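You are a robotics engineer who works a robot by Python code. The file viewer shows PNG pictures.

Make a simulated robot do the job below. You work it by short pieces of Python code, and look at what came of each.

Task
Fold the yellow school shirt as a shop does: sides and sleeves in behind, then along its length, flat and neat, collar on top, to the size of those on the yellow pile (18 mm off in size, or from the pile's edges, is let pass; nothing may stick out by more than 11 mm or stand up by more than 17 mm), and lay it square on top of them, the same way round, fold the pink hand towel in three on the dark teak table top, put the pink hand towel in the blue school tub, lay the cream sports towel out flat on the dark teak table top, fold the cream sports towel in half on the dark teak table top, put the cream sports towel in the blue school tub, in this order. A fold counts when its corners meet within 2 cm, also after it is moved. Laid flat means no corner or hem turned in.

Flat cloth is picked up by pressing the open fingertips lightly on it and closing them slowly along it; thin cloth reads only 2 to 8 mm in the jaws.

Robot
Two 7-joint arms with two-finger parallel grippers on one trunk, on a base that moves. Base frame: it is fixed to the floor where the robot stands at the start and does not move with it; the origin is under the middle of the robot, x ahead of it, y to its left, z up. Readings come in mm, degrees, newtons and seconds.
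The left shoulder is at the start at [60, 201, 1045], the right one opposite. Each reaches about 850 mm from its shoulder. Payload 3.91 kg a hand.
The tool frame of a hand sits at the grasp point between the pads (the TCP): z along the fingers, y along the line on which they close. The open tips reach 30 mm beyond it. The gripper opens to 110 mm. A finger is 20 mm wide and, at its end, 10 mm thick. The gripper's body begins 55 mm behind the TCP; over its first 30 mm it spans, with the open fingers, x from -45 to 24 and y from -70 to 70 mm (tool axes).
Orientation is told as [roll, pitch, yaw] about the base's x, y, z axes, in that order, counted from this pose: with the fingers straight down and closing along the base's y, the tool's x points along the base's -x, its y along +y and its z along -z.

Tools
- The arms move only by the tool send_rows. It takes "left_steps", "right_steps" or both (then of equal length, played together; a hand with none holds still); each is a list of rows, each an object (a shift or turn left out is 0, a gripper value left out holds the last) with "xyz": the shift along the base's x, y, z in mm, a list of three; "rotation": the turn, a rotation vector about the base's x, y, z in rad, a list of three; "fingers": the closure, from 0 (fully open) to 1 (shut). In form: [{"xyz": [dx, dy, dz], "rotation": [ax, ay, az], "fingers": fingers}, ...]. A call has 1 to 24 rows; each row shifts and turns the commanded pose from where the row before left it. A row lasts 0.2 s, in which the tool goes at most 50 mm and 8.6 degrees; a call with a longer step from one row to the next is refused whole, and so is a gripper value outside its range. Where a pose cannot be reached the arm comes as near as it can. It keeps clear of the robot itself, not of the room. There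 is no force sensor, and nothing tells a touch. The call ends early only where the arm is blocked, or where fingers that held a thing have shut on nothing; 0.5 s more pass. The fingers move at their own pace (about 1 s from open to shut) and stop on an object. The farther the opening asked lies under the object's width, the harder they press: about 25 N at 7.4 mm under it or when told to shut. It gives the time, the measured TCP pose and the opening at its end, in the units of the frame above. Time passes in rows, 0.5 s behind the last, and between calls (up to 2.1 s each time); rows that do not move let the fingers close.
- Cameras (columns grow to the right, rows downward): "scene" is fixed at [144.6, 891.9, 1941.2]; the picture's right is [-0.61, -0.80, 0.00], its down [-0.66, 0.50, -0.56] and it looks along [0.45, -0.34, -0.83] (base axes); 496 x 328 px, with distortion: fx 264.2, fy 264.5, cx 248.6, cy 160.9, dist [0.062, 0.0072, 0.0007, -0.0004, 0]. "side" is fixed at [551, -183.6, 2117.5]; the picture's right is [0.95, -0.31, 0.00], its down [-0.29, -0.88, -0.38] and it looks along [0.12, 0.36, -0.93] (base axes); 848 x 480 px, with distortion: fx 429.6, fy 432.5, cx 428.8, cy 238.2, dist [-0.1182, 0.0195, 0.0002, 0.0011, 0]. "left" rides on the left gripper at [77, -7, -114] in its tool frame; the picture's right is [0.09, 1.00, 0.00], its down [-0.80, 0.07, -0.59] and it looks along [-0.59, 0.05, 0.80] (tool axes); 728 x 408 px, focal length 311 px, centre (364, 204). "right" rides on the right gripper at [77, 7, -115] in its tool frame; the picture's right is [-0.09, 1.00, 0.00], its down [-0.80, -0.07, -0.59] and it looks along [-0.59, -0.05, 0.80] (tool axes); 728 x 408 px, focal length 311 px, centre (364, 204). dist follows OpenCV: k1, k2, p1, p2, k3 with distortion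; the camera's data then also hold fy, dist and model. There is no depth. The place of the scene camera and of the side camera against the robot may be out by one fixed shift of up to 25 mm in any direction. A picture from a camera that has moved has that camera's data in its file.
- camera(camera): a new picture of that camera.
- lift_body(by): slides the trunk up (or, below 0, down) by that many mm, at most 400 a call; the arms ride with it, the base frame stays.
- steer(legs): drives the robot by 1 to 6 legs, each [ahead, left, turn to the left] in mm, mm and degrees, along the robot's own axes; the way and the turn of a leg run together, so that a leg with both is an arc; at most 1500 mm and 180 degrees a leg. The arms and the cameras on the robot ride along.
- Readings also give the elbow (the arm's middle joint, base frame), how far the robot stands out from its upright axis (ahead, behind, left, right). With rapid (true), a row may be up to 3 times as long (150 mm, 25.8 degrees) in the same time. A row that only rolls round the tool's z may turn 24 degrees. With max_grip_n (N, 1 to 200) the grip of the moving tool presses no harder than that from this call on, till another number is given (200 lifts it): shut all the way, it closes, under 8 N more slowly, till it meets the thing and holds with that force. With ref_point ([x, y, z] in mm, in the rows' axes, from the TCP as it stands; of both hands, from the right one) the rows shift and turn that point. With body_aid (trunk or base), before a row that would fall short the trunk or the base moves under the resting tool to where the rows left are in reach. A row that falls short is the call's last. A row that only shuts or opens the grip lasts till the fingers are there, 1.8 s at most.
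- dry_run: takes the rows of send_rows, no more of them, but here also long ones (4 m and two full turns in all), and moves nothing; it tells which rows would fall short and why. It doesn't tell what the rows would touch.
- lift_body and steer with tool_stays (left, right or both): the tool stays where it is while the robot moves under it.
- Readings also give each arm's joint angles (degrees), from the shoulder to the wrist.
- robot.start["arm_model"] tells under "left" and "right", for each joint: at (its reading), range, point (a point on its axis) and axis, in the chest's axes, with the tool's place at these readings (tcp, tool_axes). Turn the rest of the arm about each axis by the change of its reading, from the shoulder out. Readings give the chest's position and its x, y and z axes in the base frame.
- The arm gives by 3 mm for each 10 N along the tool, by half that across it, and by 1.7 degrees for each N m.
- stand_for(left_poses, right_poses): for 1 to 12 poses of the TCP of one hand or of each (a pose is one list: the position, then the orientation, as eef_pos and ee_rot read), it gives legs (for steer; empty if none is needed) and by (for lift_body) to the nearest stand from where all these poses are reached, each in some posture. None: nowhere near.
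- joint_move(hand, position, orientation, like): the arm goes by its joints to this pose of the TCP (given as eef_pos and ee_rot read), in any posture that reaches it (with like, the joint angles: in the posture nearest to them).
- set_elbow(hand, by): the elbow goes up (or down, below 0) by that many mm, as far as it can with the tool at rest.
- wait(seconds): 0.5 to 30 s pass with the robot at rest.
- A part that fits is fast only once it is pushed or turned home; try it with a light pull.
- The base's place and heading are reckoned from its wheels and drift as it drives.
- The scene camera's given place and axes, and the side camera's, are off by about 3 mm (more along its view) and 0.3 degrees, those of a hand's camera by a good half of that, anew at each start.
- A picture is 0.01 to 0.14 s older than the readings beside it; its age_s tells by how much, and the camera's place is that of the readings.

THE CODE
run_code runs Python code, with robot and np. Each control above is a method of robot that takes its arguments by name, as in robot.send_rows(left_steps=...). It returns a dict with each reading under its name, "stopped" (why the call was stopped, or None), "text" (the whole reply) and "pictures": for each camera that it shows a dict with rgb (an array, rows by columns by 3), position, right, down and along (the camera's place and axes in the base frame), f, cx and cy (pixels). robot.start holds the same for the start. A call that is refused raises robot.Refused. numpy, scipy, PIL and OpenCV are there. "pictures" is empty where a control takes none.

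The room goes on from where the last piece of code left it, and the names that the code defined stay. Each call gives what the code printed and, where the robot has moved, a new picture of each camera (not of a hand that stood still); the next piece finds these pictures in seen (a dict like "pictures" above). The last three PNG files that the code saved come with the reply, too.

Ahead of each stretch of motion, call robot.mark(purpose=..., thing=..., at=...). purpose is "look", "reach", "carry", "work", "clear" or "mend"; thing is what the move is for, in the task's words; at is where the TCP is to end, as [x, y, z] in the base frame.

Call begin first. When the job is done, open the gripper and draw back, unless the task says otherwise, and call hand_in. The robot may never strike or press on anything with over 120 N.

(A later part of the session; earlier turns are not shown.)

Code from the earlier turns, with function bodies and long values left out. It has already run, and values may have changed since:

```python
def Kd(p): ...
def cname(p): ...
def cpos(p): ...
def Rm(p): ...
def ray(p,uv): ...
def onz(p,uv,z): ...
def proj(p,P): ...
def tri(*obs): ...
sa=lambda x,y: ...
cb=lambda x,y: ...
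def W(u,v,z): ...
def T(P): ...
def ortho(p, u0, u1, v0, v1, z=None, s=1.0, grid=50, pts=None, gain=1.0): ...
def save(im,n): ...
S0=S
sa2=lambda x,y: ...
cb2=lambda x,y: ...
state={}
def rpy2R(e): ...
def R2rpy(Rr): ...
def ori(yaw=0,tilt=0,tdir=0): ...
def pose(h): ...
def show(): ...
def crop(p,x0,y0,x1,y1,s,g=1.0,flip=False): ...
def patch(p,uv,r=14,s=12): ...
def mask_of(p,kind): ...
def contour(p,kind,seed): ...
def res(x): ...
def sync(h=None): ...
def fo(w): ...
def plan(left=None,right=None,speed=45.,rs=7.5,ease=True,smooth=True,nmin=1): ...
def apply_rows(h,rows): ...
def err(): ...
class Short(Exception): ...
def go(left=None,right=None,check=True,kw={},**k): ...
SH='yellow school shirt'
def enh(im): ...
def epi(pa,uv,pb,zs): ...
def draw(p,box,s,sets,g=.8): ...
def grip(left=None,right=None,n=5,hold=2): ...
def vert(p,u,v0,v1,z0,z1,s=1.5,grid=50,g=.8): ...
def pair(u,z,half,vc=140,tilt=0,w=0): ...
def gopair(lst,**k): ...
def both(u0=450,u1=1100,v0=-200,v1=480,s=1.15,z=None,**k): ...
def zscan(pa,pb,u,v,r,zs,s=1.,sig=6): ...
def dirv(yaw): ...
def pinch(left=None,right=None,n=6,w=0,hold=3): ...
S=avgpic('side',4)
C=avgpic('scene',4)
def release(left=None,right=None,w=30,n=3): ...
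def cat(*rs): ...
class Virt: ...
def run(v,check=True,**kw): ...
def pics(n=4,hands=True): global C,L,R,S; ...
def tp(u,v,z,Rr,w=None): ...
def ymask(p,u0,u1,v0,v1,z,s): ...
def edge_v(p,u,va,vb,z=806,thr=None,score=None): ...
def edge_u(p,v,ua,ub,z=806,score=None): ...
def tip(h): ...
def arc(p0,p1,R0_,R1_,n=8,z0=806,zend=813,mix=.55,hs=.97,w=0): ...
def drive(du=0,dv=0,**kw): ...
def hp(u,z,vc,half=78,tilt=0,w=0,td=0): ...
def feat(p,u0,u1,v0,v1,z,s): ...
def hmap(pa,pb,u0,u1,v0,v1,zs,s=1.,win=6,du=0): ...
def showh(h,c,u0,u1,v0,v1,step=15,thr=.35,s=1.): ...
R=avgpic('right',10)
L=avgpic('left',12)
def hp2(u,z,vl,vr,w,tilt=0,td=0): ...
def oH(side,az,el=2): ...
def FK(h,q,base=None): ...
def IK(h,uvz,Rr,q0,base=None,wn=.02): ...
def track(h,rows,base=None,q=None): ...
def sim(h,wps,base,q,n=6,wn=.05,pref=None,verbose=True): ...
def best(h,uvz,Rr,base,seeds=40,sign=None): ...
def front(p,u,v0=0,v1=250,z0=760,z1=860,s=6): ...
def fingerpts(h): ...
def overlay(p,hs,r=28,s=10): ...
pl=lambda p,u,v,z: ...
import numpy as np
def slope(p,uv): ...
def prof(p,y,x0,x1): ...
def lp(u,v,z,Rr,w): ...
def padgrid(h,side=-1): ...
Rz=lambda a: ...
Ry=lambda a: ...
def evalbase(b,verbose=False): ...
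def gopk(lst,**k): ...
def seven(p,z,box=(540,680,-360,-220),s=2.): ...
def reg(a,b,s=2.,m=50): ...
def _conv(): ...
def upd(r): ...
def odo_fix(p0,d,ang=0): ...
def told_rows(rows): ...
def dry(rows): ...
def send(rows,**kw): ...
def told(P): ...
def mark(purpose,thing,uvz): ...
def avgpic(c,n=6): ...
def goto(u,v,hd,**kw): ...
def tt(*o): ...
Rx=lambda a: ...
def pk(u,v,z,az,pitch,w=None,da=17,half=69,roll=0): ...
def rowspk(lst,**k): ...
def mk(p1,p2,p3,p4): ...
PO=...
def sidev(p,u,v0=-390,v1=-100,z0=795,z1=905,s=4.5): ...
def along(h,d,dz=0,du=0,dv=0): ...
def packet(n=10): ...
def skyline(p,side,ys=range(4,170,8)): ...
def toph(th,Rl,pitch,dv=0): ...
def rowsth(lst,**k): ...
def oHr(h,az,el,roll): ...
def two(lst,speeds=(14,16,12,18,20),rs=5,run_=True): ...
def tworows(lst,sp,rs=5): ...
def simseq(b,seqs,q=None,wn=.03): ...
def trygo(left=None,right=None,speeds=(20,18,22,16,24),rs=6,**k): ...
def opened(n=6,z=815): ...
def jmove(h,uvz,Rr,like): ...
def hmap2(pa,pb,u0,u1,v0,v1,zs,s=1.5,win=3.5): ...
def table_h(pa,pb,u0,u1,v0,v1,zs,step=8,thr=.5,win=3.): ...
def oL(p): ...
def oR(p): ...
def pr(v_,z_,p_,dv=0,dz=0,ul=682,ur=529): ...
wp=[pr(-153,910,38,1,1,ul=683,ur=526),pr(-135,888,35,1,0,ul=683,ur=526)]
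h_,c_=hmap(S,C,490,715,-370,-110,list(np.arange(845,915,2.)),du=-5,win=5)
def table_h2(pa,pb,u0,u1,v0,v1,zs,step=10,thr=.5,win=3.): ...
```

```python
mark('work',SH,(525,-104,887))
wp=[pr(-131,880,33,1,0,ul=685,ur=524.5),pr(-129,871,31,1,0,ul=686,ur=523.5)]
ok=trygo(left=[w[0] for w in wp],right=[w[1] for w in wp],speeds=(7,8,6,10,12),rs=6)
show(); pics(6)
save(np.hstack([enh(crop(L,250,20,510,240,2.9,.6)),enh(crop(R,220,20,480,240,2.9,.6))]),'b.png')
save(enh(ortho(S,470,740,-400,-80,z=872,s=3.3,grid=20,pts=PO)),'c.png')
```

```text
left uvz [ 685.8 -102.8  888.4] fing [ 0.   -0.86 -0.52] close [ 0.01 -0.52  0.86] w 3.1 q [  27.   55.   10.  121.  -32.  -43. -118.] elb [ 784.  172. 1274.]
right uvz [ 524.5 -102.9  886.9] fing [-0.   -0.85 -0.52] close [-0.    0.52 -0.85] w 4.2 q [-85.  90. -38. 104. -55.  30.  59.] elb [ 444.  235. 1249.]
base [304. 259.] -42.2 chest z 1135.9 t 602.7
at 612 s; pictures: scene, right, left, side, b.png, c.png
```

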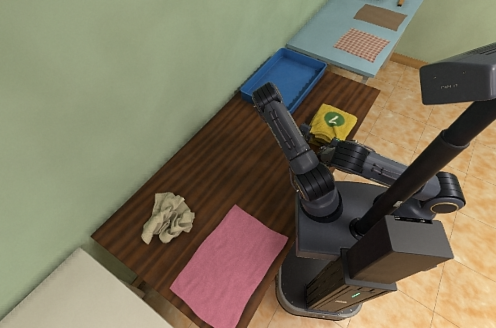

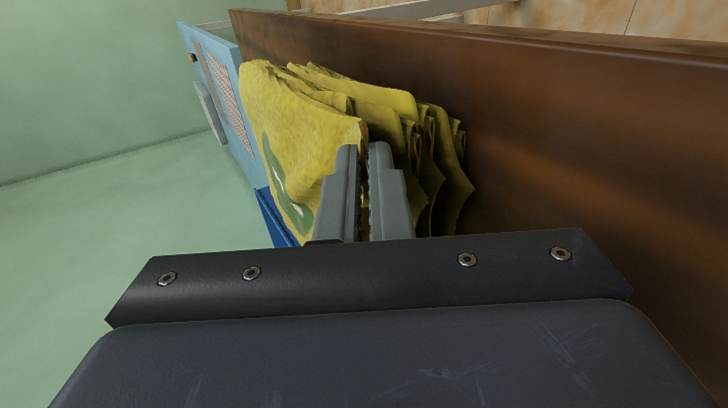

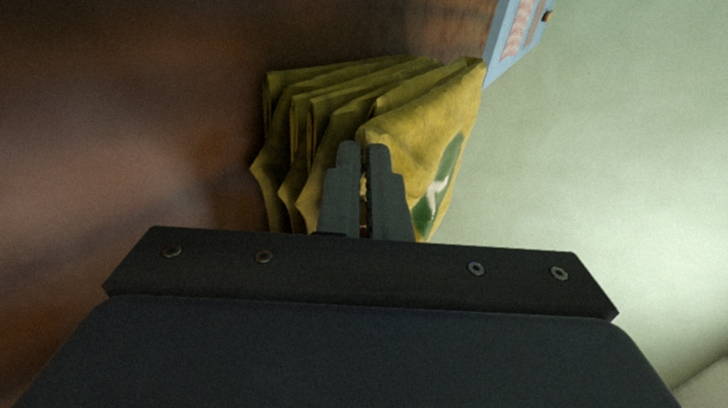

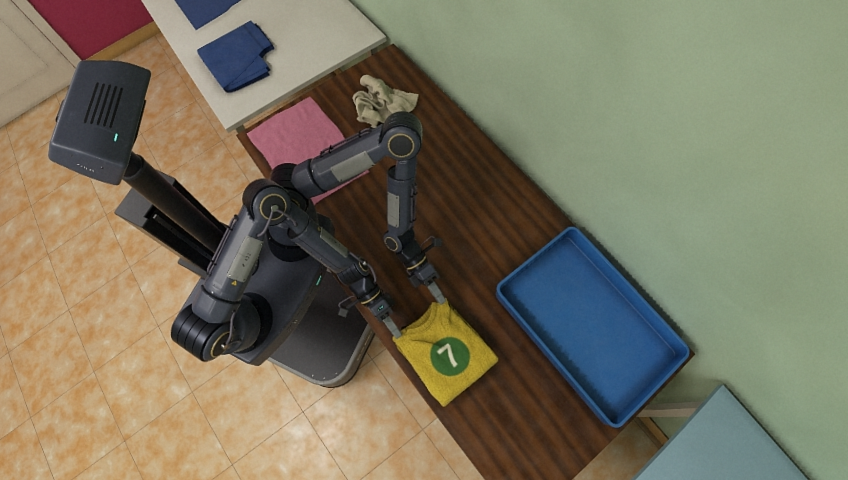

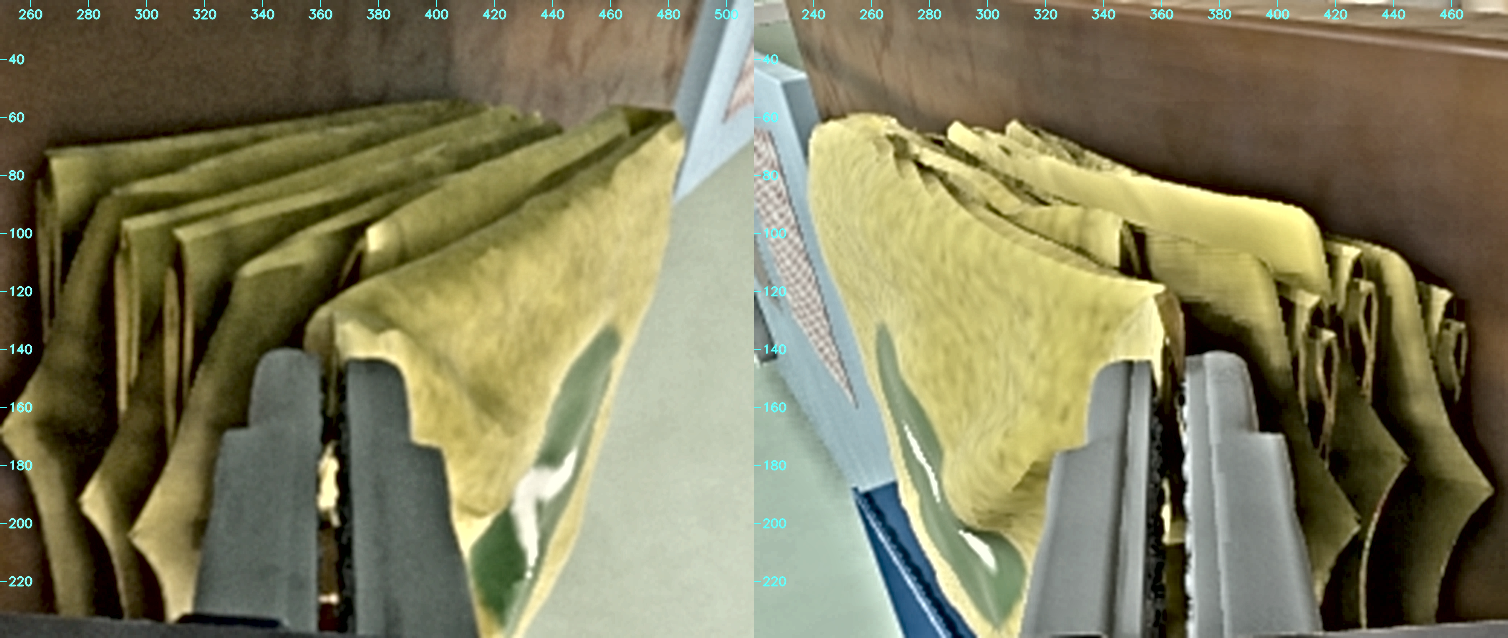

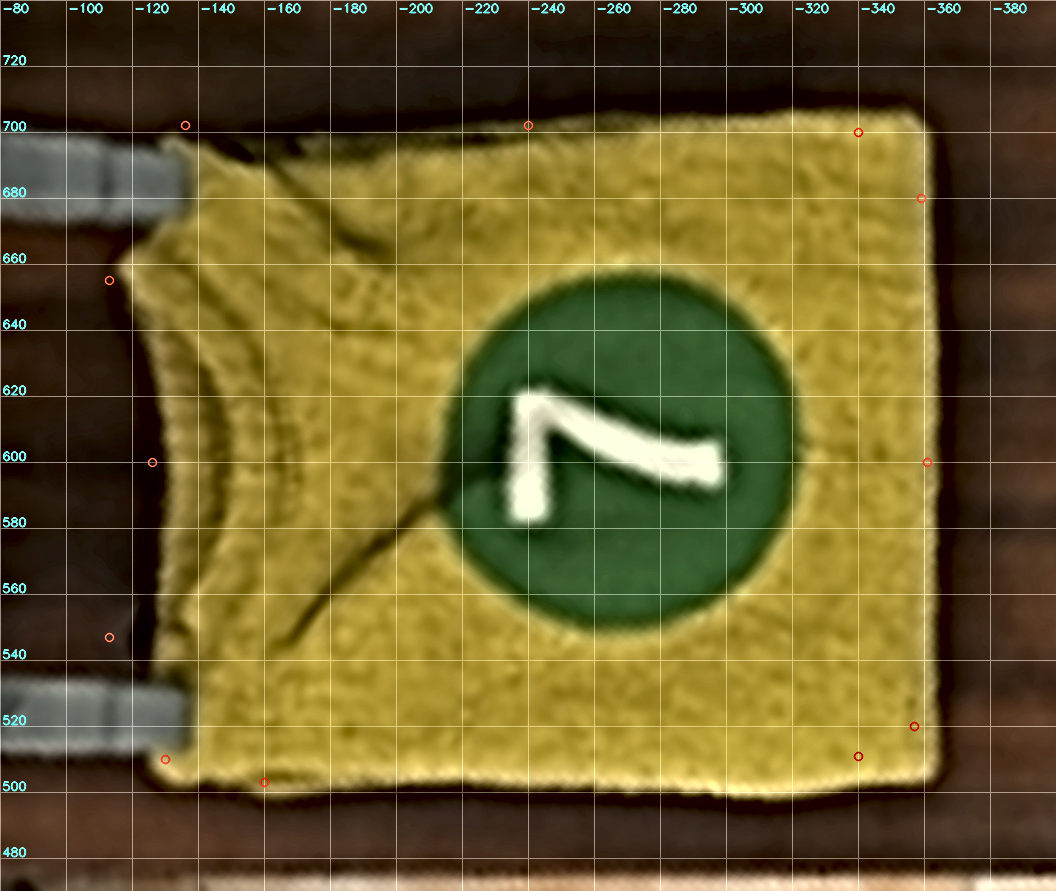

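```python
mark('clear',SH,(523,-60,890))
with Virt() as v:
    v.add(release(left=(0,1.5,2),right=(0,1.5,2),w=14,n=3))
    v.add(plan(left=[tp(686,-112,872,oL(30),16),tp(686,-88,876,oL(26),18)],right=[tp(523.5,-113,872,oR(30),16),tp(523.5,-89,876,oR(26),18)],speed=10))
run(v)
show(); pics(8)
save(np.hstack([enh(crop(L,250,20,510,240,2.9,.6)),enh(crop(R,220,20,480,240,2.9,.6))]),'b.png')
save(enh(ortho(S,470,740,-400,-80,z=872,s=3.3,grid=20,pts=PO)),'c.png')
h_,c_=hmap(S,C,490,715,-370,-110,list(np.arange(845,915,2.)),du=-5,win=5)
showh(h_,c_,490,715,-370,-110,step=12)
```

```text
left uvz [685.2 -63.7 891.9] fing [ 0.   -0.89 -0.45] close [ 0.01 -0.45  0.89] w 17.2 q [  27.   55.    2.  126.  -42.  -55. -113.] elb [ 784.  174. 1275.]
right uvz [524.6 -61.4 889.4] fing [-0.   -0.9  -0.44] close [-0.01  0.44 -0.9 ] w 17.2 q [-86.  89. -30. 103. -60.  43.  66.] elb [ 437.  243. 1256.]
base [304. 259.] -42.2 chest z 1135.2 t 615.1
      -110 -122 -134 -146 -158 -170 -182 -194 -206 -218 -230 -242 -254 -266 -278 -290 -302 -314 -326 -338 -350 -362
 715     .    .    .    .    .    .    .    .    .    .    .    .    .    .    .    .    .    .   46   44   42   42
 703     .    .   58   68   54   50   56   56   54   62   48   90   92   64   74   98   84   82   64   56   50   66
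 691     .   70   72  110   68   56   44   46   70   66   64  100   74   78   80   88   84   76   72   66   64   64
 679     .   68   72   72   72  110   72   96   88   74   74   78  110   42   42  110   76   78    .    .   64   66
 667    42   68   72   74   72  106   54   82   82   80   76   80   72   80   80   78   76   76    .    .   68   68
 655    68   70   74   72   70  102   80   82   82   82   80   78   84   84   78   76   78   80   78    .   66   66
 643     .  102   74   70   42   78   82   82    .   82   82   82   84   84   78   74   76   80   84    .    .   66
 631    58   78   60   90   68   70   82   84   54   54   82   84   80   82   80    .   74   74   78    .   70   66
 619    84   56   58   66   68   48    .    .   74   72    .   74   76   80   80   82   76   74   76   76   72   68
 607     .    .   56   84   84   64    .   72  102   70   70   42   76   76   76   76   76   76   74   76   48   68
 595     .    .   56  104   82   64   64   48   70   72   80   82   52   72   74   74   76   76   76   78   54   64
 583     .   54   54    .   66   66   68   48   82   94   42   84   84   68   72   68   76   76   76    .   70   64
 571     .   52   54   62   66   68   78   80   82   86   88   90   86   84    .   70   74   76   78    .   66   66
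 559     .   52   82   62   66   70   78   82   92   84   86   88   90   90   78   76   76   78   80    .    .   66
 547     .   64   60   60   64   68   78   86   74   80   82   86   86   84   80   80   80   78   80   62   64   64
 535     .   60   44   62   68   76    .   78    .    .   80   80   82   92   80   80   42   78   78    .   66   64
 523    90    .   84    .    .   72    .   70   70   74   74   78   78   78   78   78   78   80   78    .   70   64
 511     .    .   86   92  108    .   58   98   90   76   62   76   66   50   80   68   70   78   58   66   60   58
 499     .    .    .   84  108    .  110  106   74   56   56   74   66   50   62   54   58   58   76   70   64   56
at 615 s; pictures: scene, right, left, side, b.png, c.png
```

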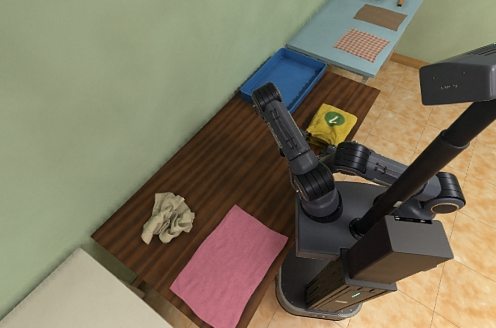

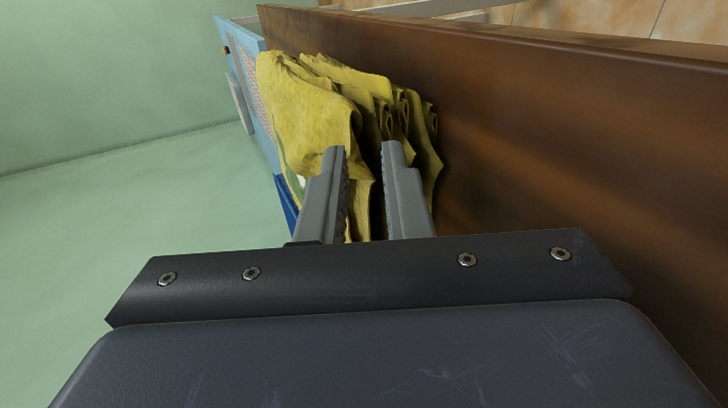

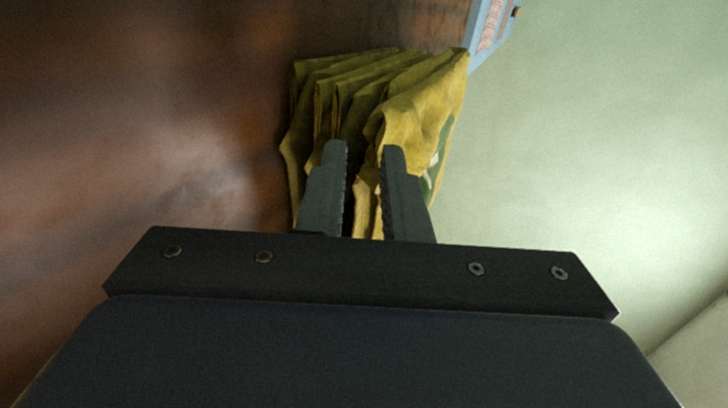

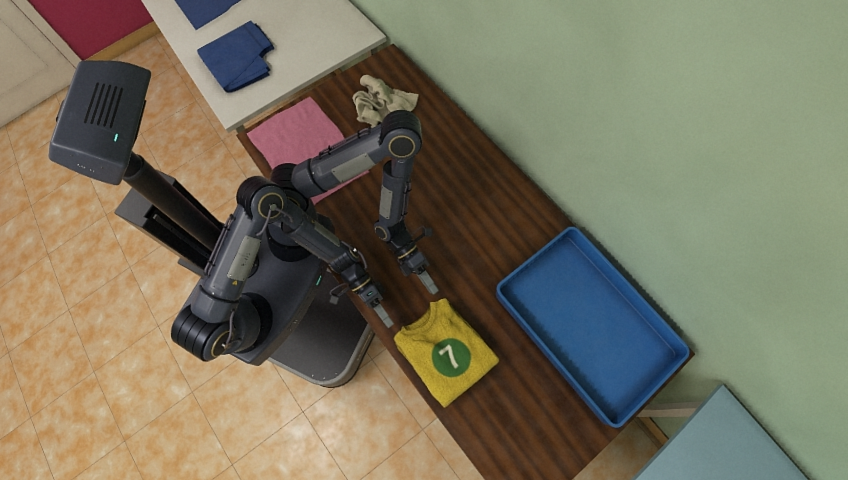

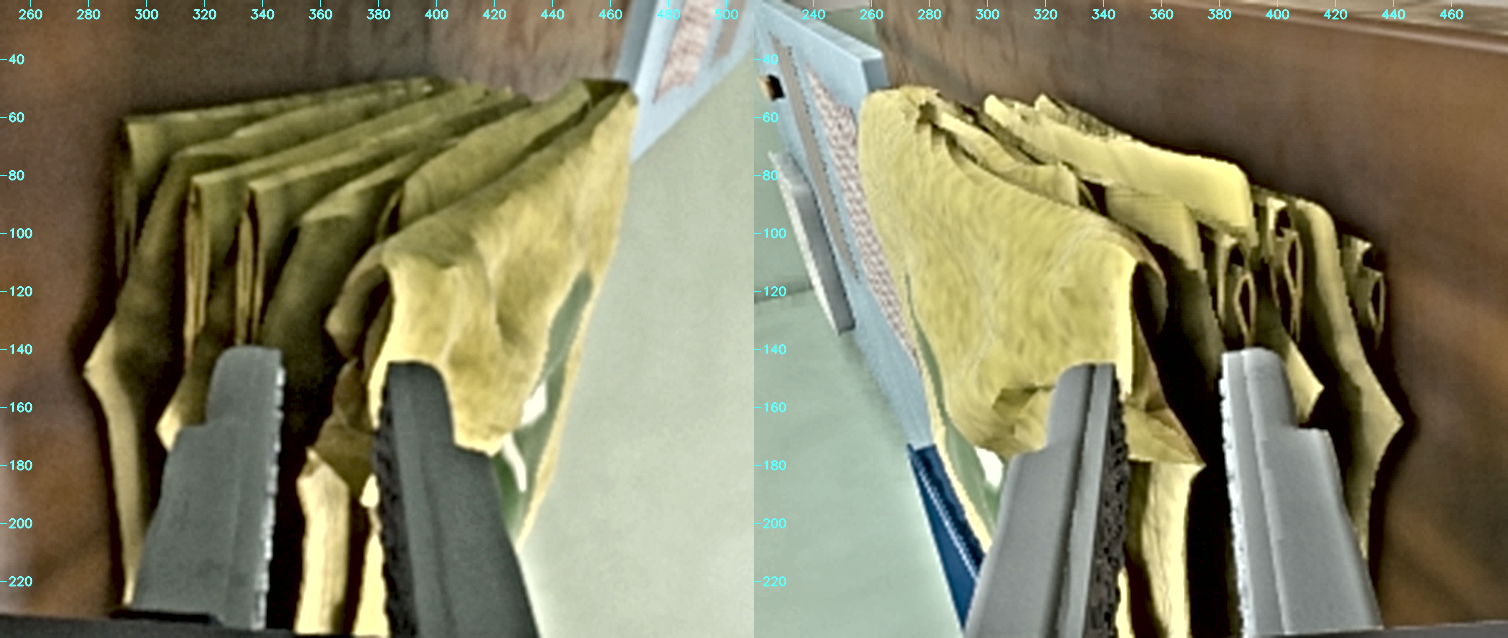

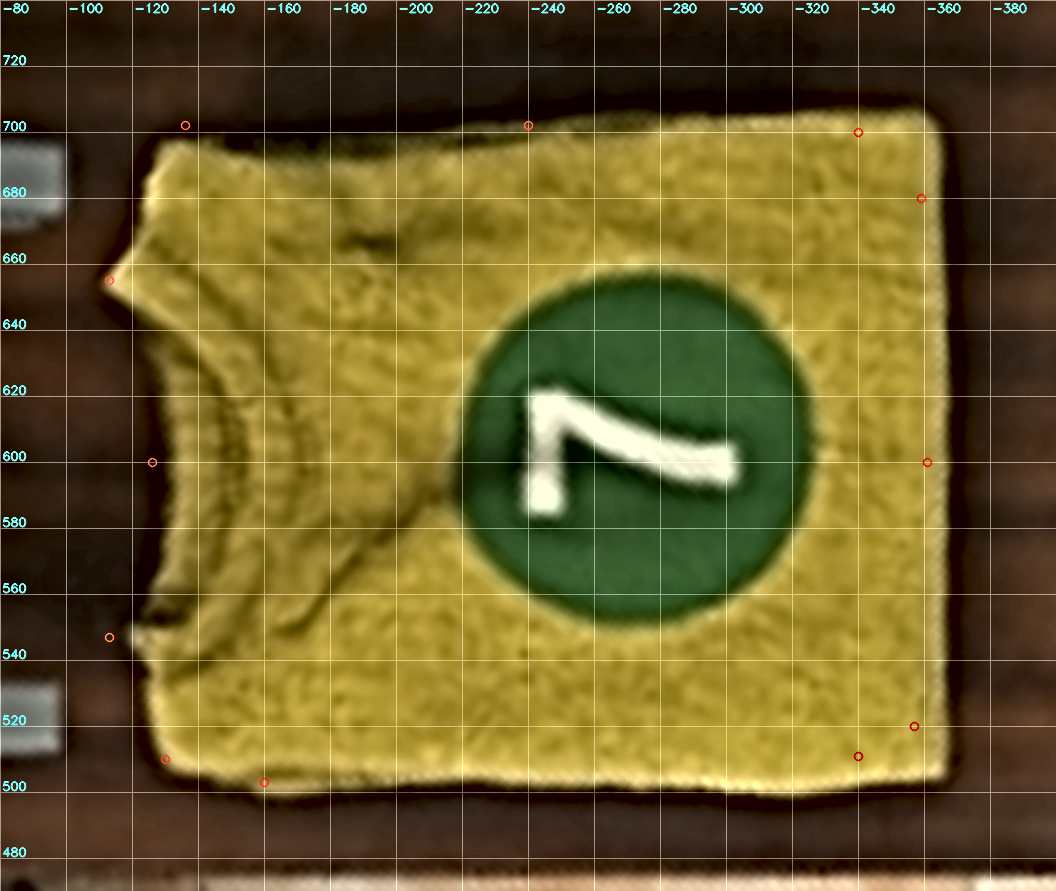

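```python
Sshirt=S
PK='pink hand towel';CR='cream sports towel'
save(np.hstack([enh(ortho(S0,460,830,350,860,z=804,s=1.5,grid=20)),enh(ortho(C,460,830,350,860,z=804,s=1.5,grid=20))]),'a.png')
save(np.hstack([enh(ortho(S,800,1240,-760,-150,z=862,s=1.25,grid=50)),enh(ortho(S,800,1240,-760,-150,z=806,s=1.25,grid=50))]),'b.png')
print(state['stands out'],state['trunk travel left (down, up)'],state['chest position'])
print(FK('left',np.array(state['left_joint angles']),(304,259,1135,-61.7))[2])
```

```text
[500.0, 290.0, 460.0, 290.0] [-579.0, 11.0] [197.0, 346.3, 1135.2]
[[ 341.6911062   413.78389379  984.2       ]
 [ 378.6228247   454.6587445  1135.40434765]
 [ 470.52897533  446.53467061 1177.56059155]
 [ 684.91355473  427.69432612 1275.91989989]
 [ 660.18368612  400.57998373 1183.0527042 ]
 [ 607.52114407  342.83227869  985.79721194]
 [ 629.03243784  284.12122935  954.32838727]]
at 615 s; pictures: a.png, b.png
```

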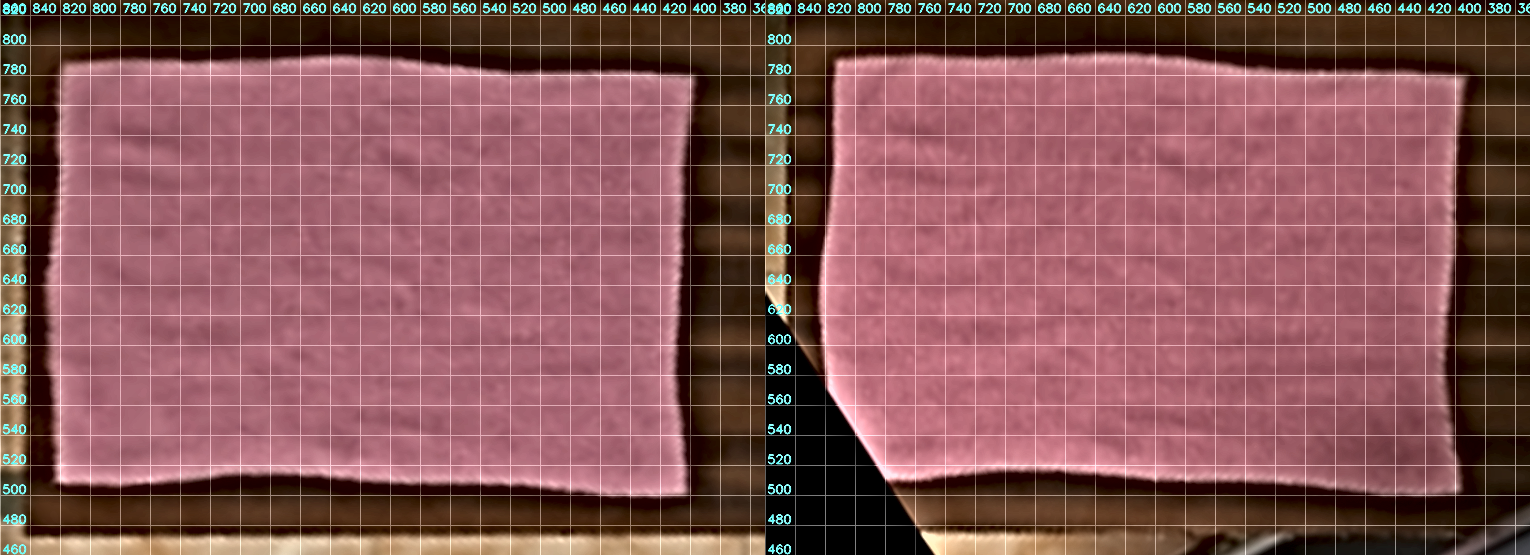

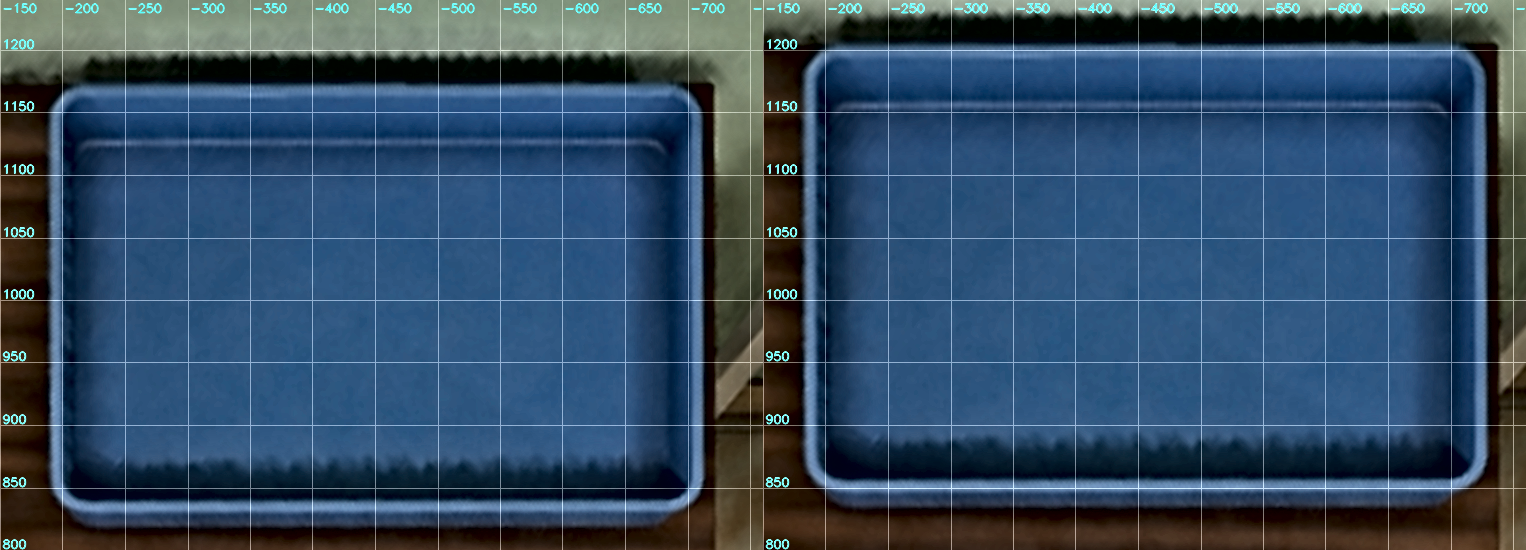

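```python
def segd(a0,a1,b0,b1):
    t=np.linspace(0,1,15)[:,None];A=a0+(a1-a0)*t;B=b0+(b1-b0)*t
    return np.linalg.norm(A[:,None]-B[None],axis=2).min()
def chain(h,q,b):
    t,a,p=FK(h,q,b); return [p[0],p[1],p[3],p[5],t]
def armd(ql,qr,b):
    A=chain('left',ql,b);B=chain('right',qr,b)
    D=np.array([[segd(A[i],A[i+1],B[j],B[j+1]) for j in range(4)] for i in range(4)])
    return D.min(),np.unravel_index(D.argmin(),D.shape)
QL0=np.array([-15,60,-12,75,-5,45,-100.]);QR0=np.array([-15,60,-8,75,-15,45,-35.])
def evalstand(b,wl,wr,ql=None,qr=None,verbose=False):
    ql=QL0.copy() if ql is None else ql.copy();qr=QR0.copy() if qr is None else qr.copy();out=[]
    for a,c in zip(wl,wr):
        for k in range(2):
            ql,e1=IK('left',a[0],a[1],ql,b,.03);qr,e2=IK('right',c[0],c[1],qr,b,.03)
        d,ij=armd(ql,qr,b);out.append((round(max(e1,e2),1),int(d),int(min(ql[3],qr[3])),int(max(ql[3],qr[3]))))
        if verbose: print(np.round(a[0]),ql.round(),np.round(c[0]),qr.round(),out[-1],ij)
    return out,ql,qr
# closing along v; left camera far side, right camera near side
def oLv(t): return ori(-180,abs(t),90 if t>0 else -90)
def oRv(t): return ori(0,abs(t),90 if t>0 else -90)
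f1=[(800,803,0),(680,930,15),(555,815,35)]
f2=[(420,803,0),(540,930,-15),(660,820,-35)]
for nm,f in(('fold1',f1),('fold2',f2)):
    for b in[(200,600,1135,0),(200,700,1135,0),(200,780,1135,0),(200,780,1135,-15),(230,720,1135,-15),(230,640,1135,-15),(250,700,1135,-30),(250,780,1135,-30),(200,520,1135,0)]:
        print(nm,b,evalstand(b,[tp(773,v_,z_,oLv(t_)) for v_,z_,t_ in f],[tp(520,v_,z_,oRv(t_)) for v_,z_,t_ in f])[0])
```

```text
fold1 (200, 600, 1135, 0) [(np.float64(0.0), 113, 72, 82), (np.float64(0.0), 165, 65, 116), (np.float64(1.6), 143, 3, 126)]
fold1 (200, 700, 1135, 0) [(np.float64(0.0), 136, 70, 101), (np.float64(0.0), 167, 51, 127), (np.float64(48.9), 172, 3, 125)]
fold1 (200, 780, 1135, 0) [(np.float64(0.0), 154, 63, 113), (np.float64(0.0), 163, 29, 132), (np.float64(91.0), 183, 3, 119)]
fold1 (200, 780, 1135, -15) [(np.float64(0.0), 160, 79, 103), (np.float64(0.0), 190, 55, 121), (np.float64(54.4), 189, 3, 110)]
fold1 (230, 720, 1135, -15) [(np.float64(0.0), 132, 91, 99), (np.float64(0.0), 202, 74, 123), (np.float64(6.5), 187, 3, 120)]
fold1 (230, 640, 1135, -15) [(np.float64(0.0), 99, 85, 93), (np.float64(0.0), 198, 85, 116), (np.float64(0.0), 208, 43, 122)]
fold1 (250, 700, 1135, -30) [(np.float64(0.0), 87, 91, 107), (np.float64(0.0), 193, 96, 116), (np.float64(0.0), 226, 54, 114)]
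fold1 (250, 780, 1135, -30) [(np.float64(0.0), 135, 103, 103), (np.float64(0.0), 221, 84, 120), (np.float64(0.0), 213, 21, 109)]
fold1 (200, 520, 1135, 0) [(np.float64(0.0), 104, 62, 71), (np.float64(0.0), 157, 72, 104), (np.float64(0.0), 173, 41, 123)]
fold2 (200, 600, 1135, 0) [(np.float64(0.0), 153, 11, 129), (np.float64(0.0), 171, 63, 118), (np.float64(0.0), 122, 71, 82)]
fold2 (200, 700, 1135, 0) [(np.float64(45.5), 173, 3, 127), (np.float64(0.0), 167, 47, 128), (np.float64(0.0), 137, 68, 101)]
fold2 (200, 780, 1135, 0) [(np.float64(88.5), 187, 3, 121), (np.float64(0.0), 160, 20, 132), (np.float64(0.0), 138, 61, 112)]
fold2 (200, 780, 1135, -15) [(np.float64(50.9), 193, 3, 112), (np.float64(0.0), 191, 51, 121), (np.float64(0.0), 146, 77, 102)]
fold2 (230, 720, 1135, -15) [(np.float64(2.6), 189, 3, 122), (np.float64(0.0), 205, 71, 125), (np.float64(0.0), 121, 89, 99)]
fold2 (230, 640, 1135, -15) [(np.float64(0.0), 195, 46, 124), (np.float64(0.0), 200, 83, 118), (np.float64(0.0), 90, 85, 92)]
fold2 (250, 700, 1135, -30) [(np.float64(0.0), 223, 56, 116), (np.float64(0.0), 216, 93, 117), (np.float64(0.0), 66, 91, 105)]
fold2 (250, 780, 1135, -30) [(np.float64(0.0), 216, 25, 111), (np.float64(0.0), 226, 81, 120), (np.float64(0.0), 114, 101, 102)]
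fold2 (200, 520, 1135, 0) [(np.float64(0.0), 157, 43, 125), (np.float64(0.0), 155, 71, 107), (np.float64(0.0), 113, 62, 69)]
at 615 s; pictures: none, as the robot has not moved
```

```python
def oFar(h,t): return ori(-180 if h=='left' else 180,abs(t),90 if t>0 else -90)
def oNear(h,t): return ori(0,abs(t),90 if t>0 else -90)
QRfar=np.array([15,60,12,75,5,45,100.]);QLnear=np.array([15,60,8,75,15,45,35.])
f1=[(800,803,0),(680,930,12),(555,815,28)]
f2=[(420,803,0),(540,930,-12),(660,820,-28)]
print('right far')
for nm,f in(('fold1',f1),('fold2',f2)):
    for b in[(230,420,1135,30),(260,460,1135,30),(260,500,1135,20),(260,400,1135,40),(280,450,1135,45),(230,450,1135,15),(260,380,1135,25),(280,350,1135,40)]:
        print(nm,b,[(float(a[0]),)+a[1:] for a in evalstand(b,[tp(520,v_,z_,oNear('left',t_)) for v_,z_,t_ in f],[tp(773,v_,z_,oFar('right',t_)) for v_,z_,t_ in f],QLnear,QRfar)[0]])
print('left far')
for nm,f in(('fold1',f1),('fold2',f2)):
    for b in[(200,800,1135,-30),(200,830,1135,-35),(210,760,1135,-20),(220,700,1135,-25),(240,750,1135,-35)]:
        print(nm,b,[(float(a[0]),)+a[1:] for a in evalstand(b,[tp(773,v_,z_,oLv(t_)) for v_,z_,t_ in f],[tp(520,v_,z_,oRv(t_)) for v_,z_,t_ in f])[0]])
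```

```text
right far
fold1 (230, 420, 1135, 30) [(113.3, 191, 64, 105), (36.3, 46, 79, 117), (0.0, 14, 94, 104)]
fold1 (260, 460, 1135, 30) [(91.8, 155, 71, 114), (14.7, 8, 87, 122), (0.0, 12, 104, 105)]
fold1 (260, 500, 1135, 20) [(87.8, 136, 69, 124), (9.8, 13, 83, 128), (0.0, 17, 99, 104)]
fold1 (260, 400, 1135, 40) [(103.6, 189, 72, 101), (28.1, 32, 89, 115), (0.0, 13, 106, 106)]
fold1 (280, 450, 1135, 45) [(0.0, 252, 62, 106), (0.0, 252, 99, 116), (0.0, 100, 102, 116)]
fold1 (230, 450, 1135, 15) [(122.1, 191, 57, 118), (44.3, 56, 71, 127), (0.0, 24, 84, 109)]
fold1 (260, 380, 1135, 25) [(34.4, 215, 3, 109), (0.0, 249, 62, 126), (0.0, 228, 92, 116)]
fold1 (280, 350, 1135, 40) [(123.8, 229, 69, 98), (50.1, 85, 87, 117), (0.0, 24, 104, 113)]
fold2 (230, 420, 1135, 30) [(0.0, 108, 97, 102), (13.6, 20, 81, 116), (117.6, 150, 68, 107)]
fold2 (260, 460, 1135, 30) [(0.0, 103, 102, 106), (0.0, 36, 91, 121), (95.4, 120, 75, 116)]
fold2 (260, 500, 1135, 20) [(0.0, 92, 101, 102), (0.0, 32, 88, 125), (90.0, 112, 73, 125)]
fold2 (260, 400, 1135, 40) [(0.0, 122, 104, 109), (3.1, 35, 91, 116), (109.9, 141, 75, 103)]
fold2 (280, 450, 1135, 45) [(0.0, 89, 101, 118), (0.0, 21, 106, 116), (76.5, 90, 85, 108)]
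fold2 (230, 450, 1135, 15) [(0.0, 77, 87, 107), (23.4, 6, 73, 126), (125.0, 159, 62, 120)]
fold2 (260, 380, 1135, 25) [(0.0, 83, 96, 115), (40.5, 26, 80, 126), (143.4, 188, 66, 112)]
fold2 (280, 350, 1135, 40) [(0.0, 127, 108, 112), (30.4, 10, 90, 119), (135.4, 179, 74, 101)]
left far
fold1 (200, 800, 1135, -30) [(0.0, 154, 90, 96), (0.0, 206, 72, 110), (10.1, 194, 3, 100)]
fold1 (200, 830, 1135, -35) [(0.0, 161, 92, 96), (0.0, 209, 71, 106), (13.8, 198, 3, 93)]
fold1 (210, 760, 1135, -20) [(0.0, 147, 88, 99), (0.0, 201, 70, 118), (9.7, 188, 3, 113)]
fold1 (220, 700, 1135, -25) [(0.0, 108, 89, 97), (0.0, 208, 86, 112), (0.0, 214, 47, 114)]
fold1 (240, 750, 1135, -35) [(0.0, 107, 95, 106), (0.0, 220, 93, 113), (0.0, 225, 52, 108)]
fold2 (200, 800, 1135, -30) [(22.4, 199, 3, 99), (0.0, 206, 63, 110), (0.0, 155, 87, 98)]
fold2 (200, 830, 1135, -35) [(26.4, 203, 3, 92), (0.0, 210, 63, 106), (0.0, 162, 88, 98)]
fold2 (210, 760, 1135, -20) [(21.6, 193, 3, 112), (0.0, 200, 62, 119), (0.0, 148, 85, 102)]
fold2 (220, 700, 1135, -25) [(0.0, 208, 40, 114), (0.0, 213, 81, 115), (0.0, 112, 93, 95)]
fold2 (240, 750, 1135, -35) [(0.0, 223, 46, 107), (0.0, 226, 87, 114), (0.0, 110, 98, 104)]
at 615 s; pictures: none, as the robot has not moved
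```

```python
def ev(b,f,far,verbose=False):
    if far=='left': r=evalstand(b,[tp(773,v_,z_,oLv(t_)) for v_,z_,t_ in f],[tp(520,v_,z_,oRv(t_)) for v_,z_,t_ in f],verbose=verbose)
    else: r=evalstand(b,[tp(520,v_,z_,oNear('left',t_)) for v_,z_,t_ in f],[tp(773,v_,z_,oFar('right',t_)) for v_,z_,t_ in f],QR0,QL0,verbose=verbose)
    return [(float(a[0]),)+a[1:] for a in r[0]]
for b in[(230,420,1135,30),(260,460,1135,30),(220,480,1135,20),(260,400,1135,40),(230,450,1135,15),(260,380,1135,25)]:
    print(b,'f1',ev(b,f1,'right'),'f2',ev(b,f2,'right'))
print()
for b in[(215,740,1135,-20),(230,760,1135,-22),(230,780,1135,-25),(240,760,1135,-18)]:
    print(b,'f1',ev(b,f1,'left'),'f2',ev(b,f2,'left'))
ev((230,760,1135,-22),f1,'left',True)
save(enh(crop(S,150,0,420,260,4,.7)),'a.png')
```

```text
(230, 420, 1135, 30) f1 [(9.2, 204, 3, 105), (0.0, 215, 70, 117), (0.0, 147, 94, 104)] f2 [(0.0, 150, 97, 102), (0.0, 215, 78, 116), (0.0, 209, 19, 107)]
(260, 460, 1135, 30) f1 [(0.0, 222, 39, 114), (0.0, 228, 84, 122), (0.0, 120, 104, 105)] f2 [(0.0, 121, 102, 106), (0.0, 224, 91, 121), (0.0, 225, 49, 116)]
(220, 480, 1135, 20) f1 [(6.1, 192, 3, 115), (0.0, 204, 68, 121), (0.0, 135, 89, 101)] f2 [(0.0, 137, 91, 98), (0.0, 204, 76, 119), (0.0, 199, 22, 116)]
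(260, 400, 1135, 40) f1 [(0.0, 225, 31, 101), (0.0, 231, 83, 115), (0.0, 134, 106, 106)] f2 [(0.0, 138, 104, 109), (0.0, 228, 90, 116), (0.0, 227, 44, 103)]
(230, 450, 1135, 15) f1 [(31.5, 197, 3, 118), (0.0, 200, 59, 127), (0.0, 149, 84, 109)] f2 [(0.0, 154, 87, 107), (0.0, 203, 68, 126), (15.8, 191, 3, 120)]
(260, 380, 1135, 25) f1 [(34.4, 213, 3, 109), (0.0, 218, 62, 126), (0.0, 162, 92, 116)] f2 [(0.0, 173, 96, 115), (0.0, 220, 72, 126), (17.2, 208, 3, 112)]

(215, 740, 1135, -20) f1 [(0.0, 138, 90, 97), (0.0, 202, 75, 118), (0.0, 194, 14, 115)] f2 [(7.9, 191, 3, 114), (0.0, 202, 67, 120), (0.0, 138, 88, 101)]
(230, 760, 1135, -22) f1 [(0.0, 141, 94, 101), (0.0, 210, 77, 120), (0.0, 202, 17, 115)] f2 [(6.7, 198, 3, 114), (0.0, 209, 70, 122), (0.0, 143, 91, 105)]
(230, 780, 1135, -25) f1 [(0.0, 147, 95, 102), (0.0, 212, 77, 119), (0.0, 201, 10, 112)] f2 [(10.3, 201, 3, 110), (0.0, 212, 69, 120), (0.0, 148, 92, 105)]
(240, 760, 1135, -18) f1 [(0.0, 145, 93, 105), (0.0, 209, 75, 125), (0.3, 194, 3, 120)] f2 [(12.5, 198, 3, 119), (0.0, 208, 67, 127), (0.0, 145, 90, 109)]
[773. 800. 833.] [   4.   56.   -8.   94.  -27.   30. -142.] [520. 800. 833.] [-70.  75. -16. 102.  16.  23.  26.] (np.float64(0.0), 141, 94, 101) (np.int64(1), np.int64(2))
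[773. 674. 959.] [ -18.   55.   -8.   78.  -26.   62. -129.] [520. 674. 959.] [-48.  42. -15. 121.  12.  27.   4.] (np.float64(0.0), 210, 77, 120) (np.int64(2), np.int64(2))
[773. 541. 841.] [ -24.  100.   -9.   17.  -27.   93. -127.] [520. 541. 841.] [  7.  55.   3. 116.   7.  20. -32.] (np.float64(0.0), 202, 17, 115) (np.int64(2), np.int64(3))
at 615 s; pictures: a.png
```

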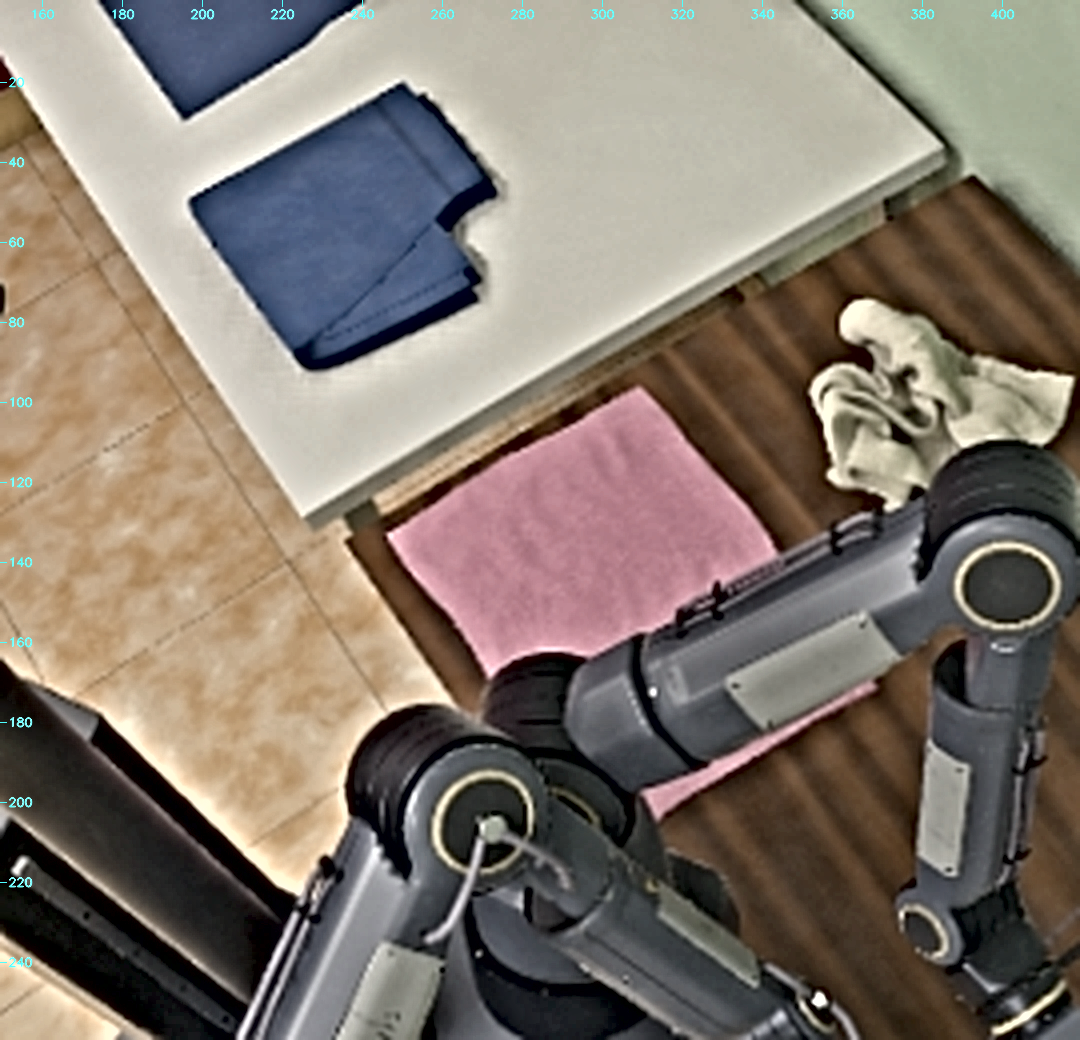

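```python
save(enh(crop(C,0,200,260,328,5,.7)),'a.png')
print(tt((S,(386,37)),(C,(79,248.5))), tt((S,(393,43.5)),(C,(91,236))))
for z in (800,830,860,890): print(z,T(onz(S,(226,128),z)).round(),T(onz(S,(386,37),z)).round(),T(onz(C,(79,248.5),z)).round(),T(onz(C,(170,327),z)).round())
```

```text
(array([1206.4,  899.2,  793.6]), [0.8, 0.8]) (array([1201.7,  840.3,  804.3]), [0.4, 0.4])
800 [458. 900. 800.] [1204.  894.  800.] [1201.  898.  800.] [702. 901. 800.]
830 [458. 871. 830.] [1187.  865.  830.] [1181.  896.  830.] [695. 898. 830.]
860 [458. 843. 860.] [1170.  836.  860.] [1160.  893.  860.] [688. 895. 860.]
890 [458. 814. 890.] [1153.  808.  890.] [1140.  890.  890.] [681. 893. 890.]
at 615 s; pictures: a.png
```

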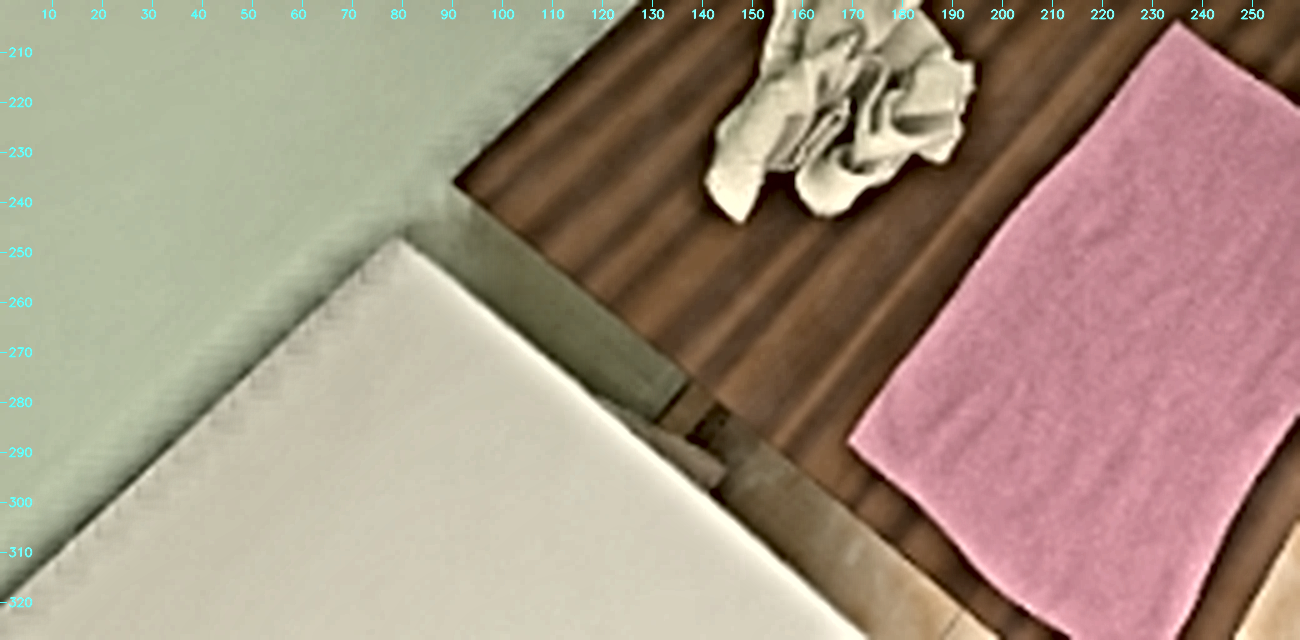

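```python
print(ev((260,410,1135,37),f1,'right'),ev((260,410,1135,37),f2,'right'))
mark('reach',PK,(520,412,900))
r=goto(260,410,37)
print(r.get('stopped')); show(); pics(6)
save(overlay(S,['left','right']),'c.png')
save(enh(ortho(S,460,830,350,860,z=804,s=2,grid=20)),'a.png')
```

```text
[(0.0, 223, 30, 104), (0.0, 230, 82, 117), (0.0, 135, 104, 106)] [(0.0, 138, 105, 107), (0.0, 227, 89, 118), (0.0, 226, 42, 106)]
None
left uvz [516.9 847.4 892. ] fing [ 0.88  0.14 -0.45] close [0.44 0.07 0.89] w 17.2 q [  27.   55.    2.  126.  -42.  -55. -114.] elb [ 268.  908. 1275.]
right uvz [539.4 688.3 889.5] fing [ 0.89  0.14 -0.44] close [-0.44 -0.07 -0.9 ] w 17.2 q [-83.  87. -26. 103. -65.  47.  69.] elb [ 274.  563. 1266.]
base [255. 418.] 56.4 chest z 1135.8 t 620.4
at 620 s; pictures: scene, right, left, side, c.png, a.png
```

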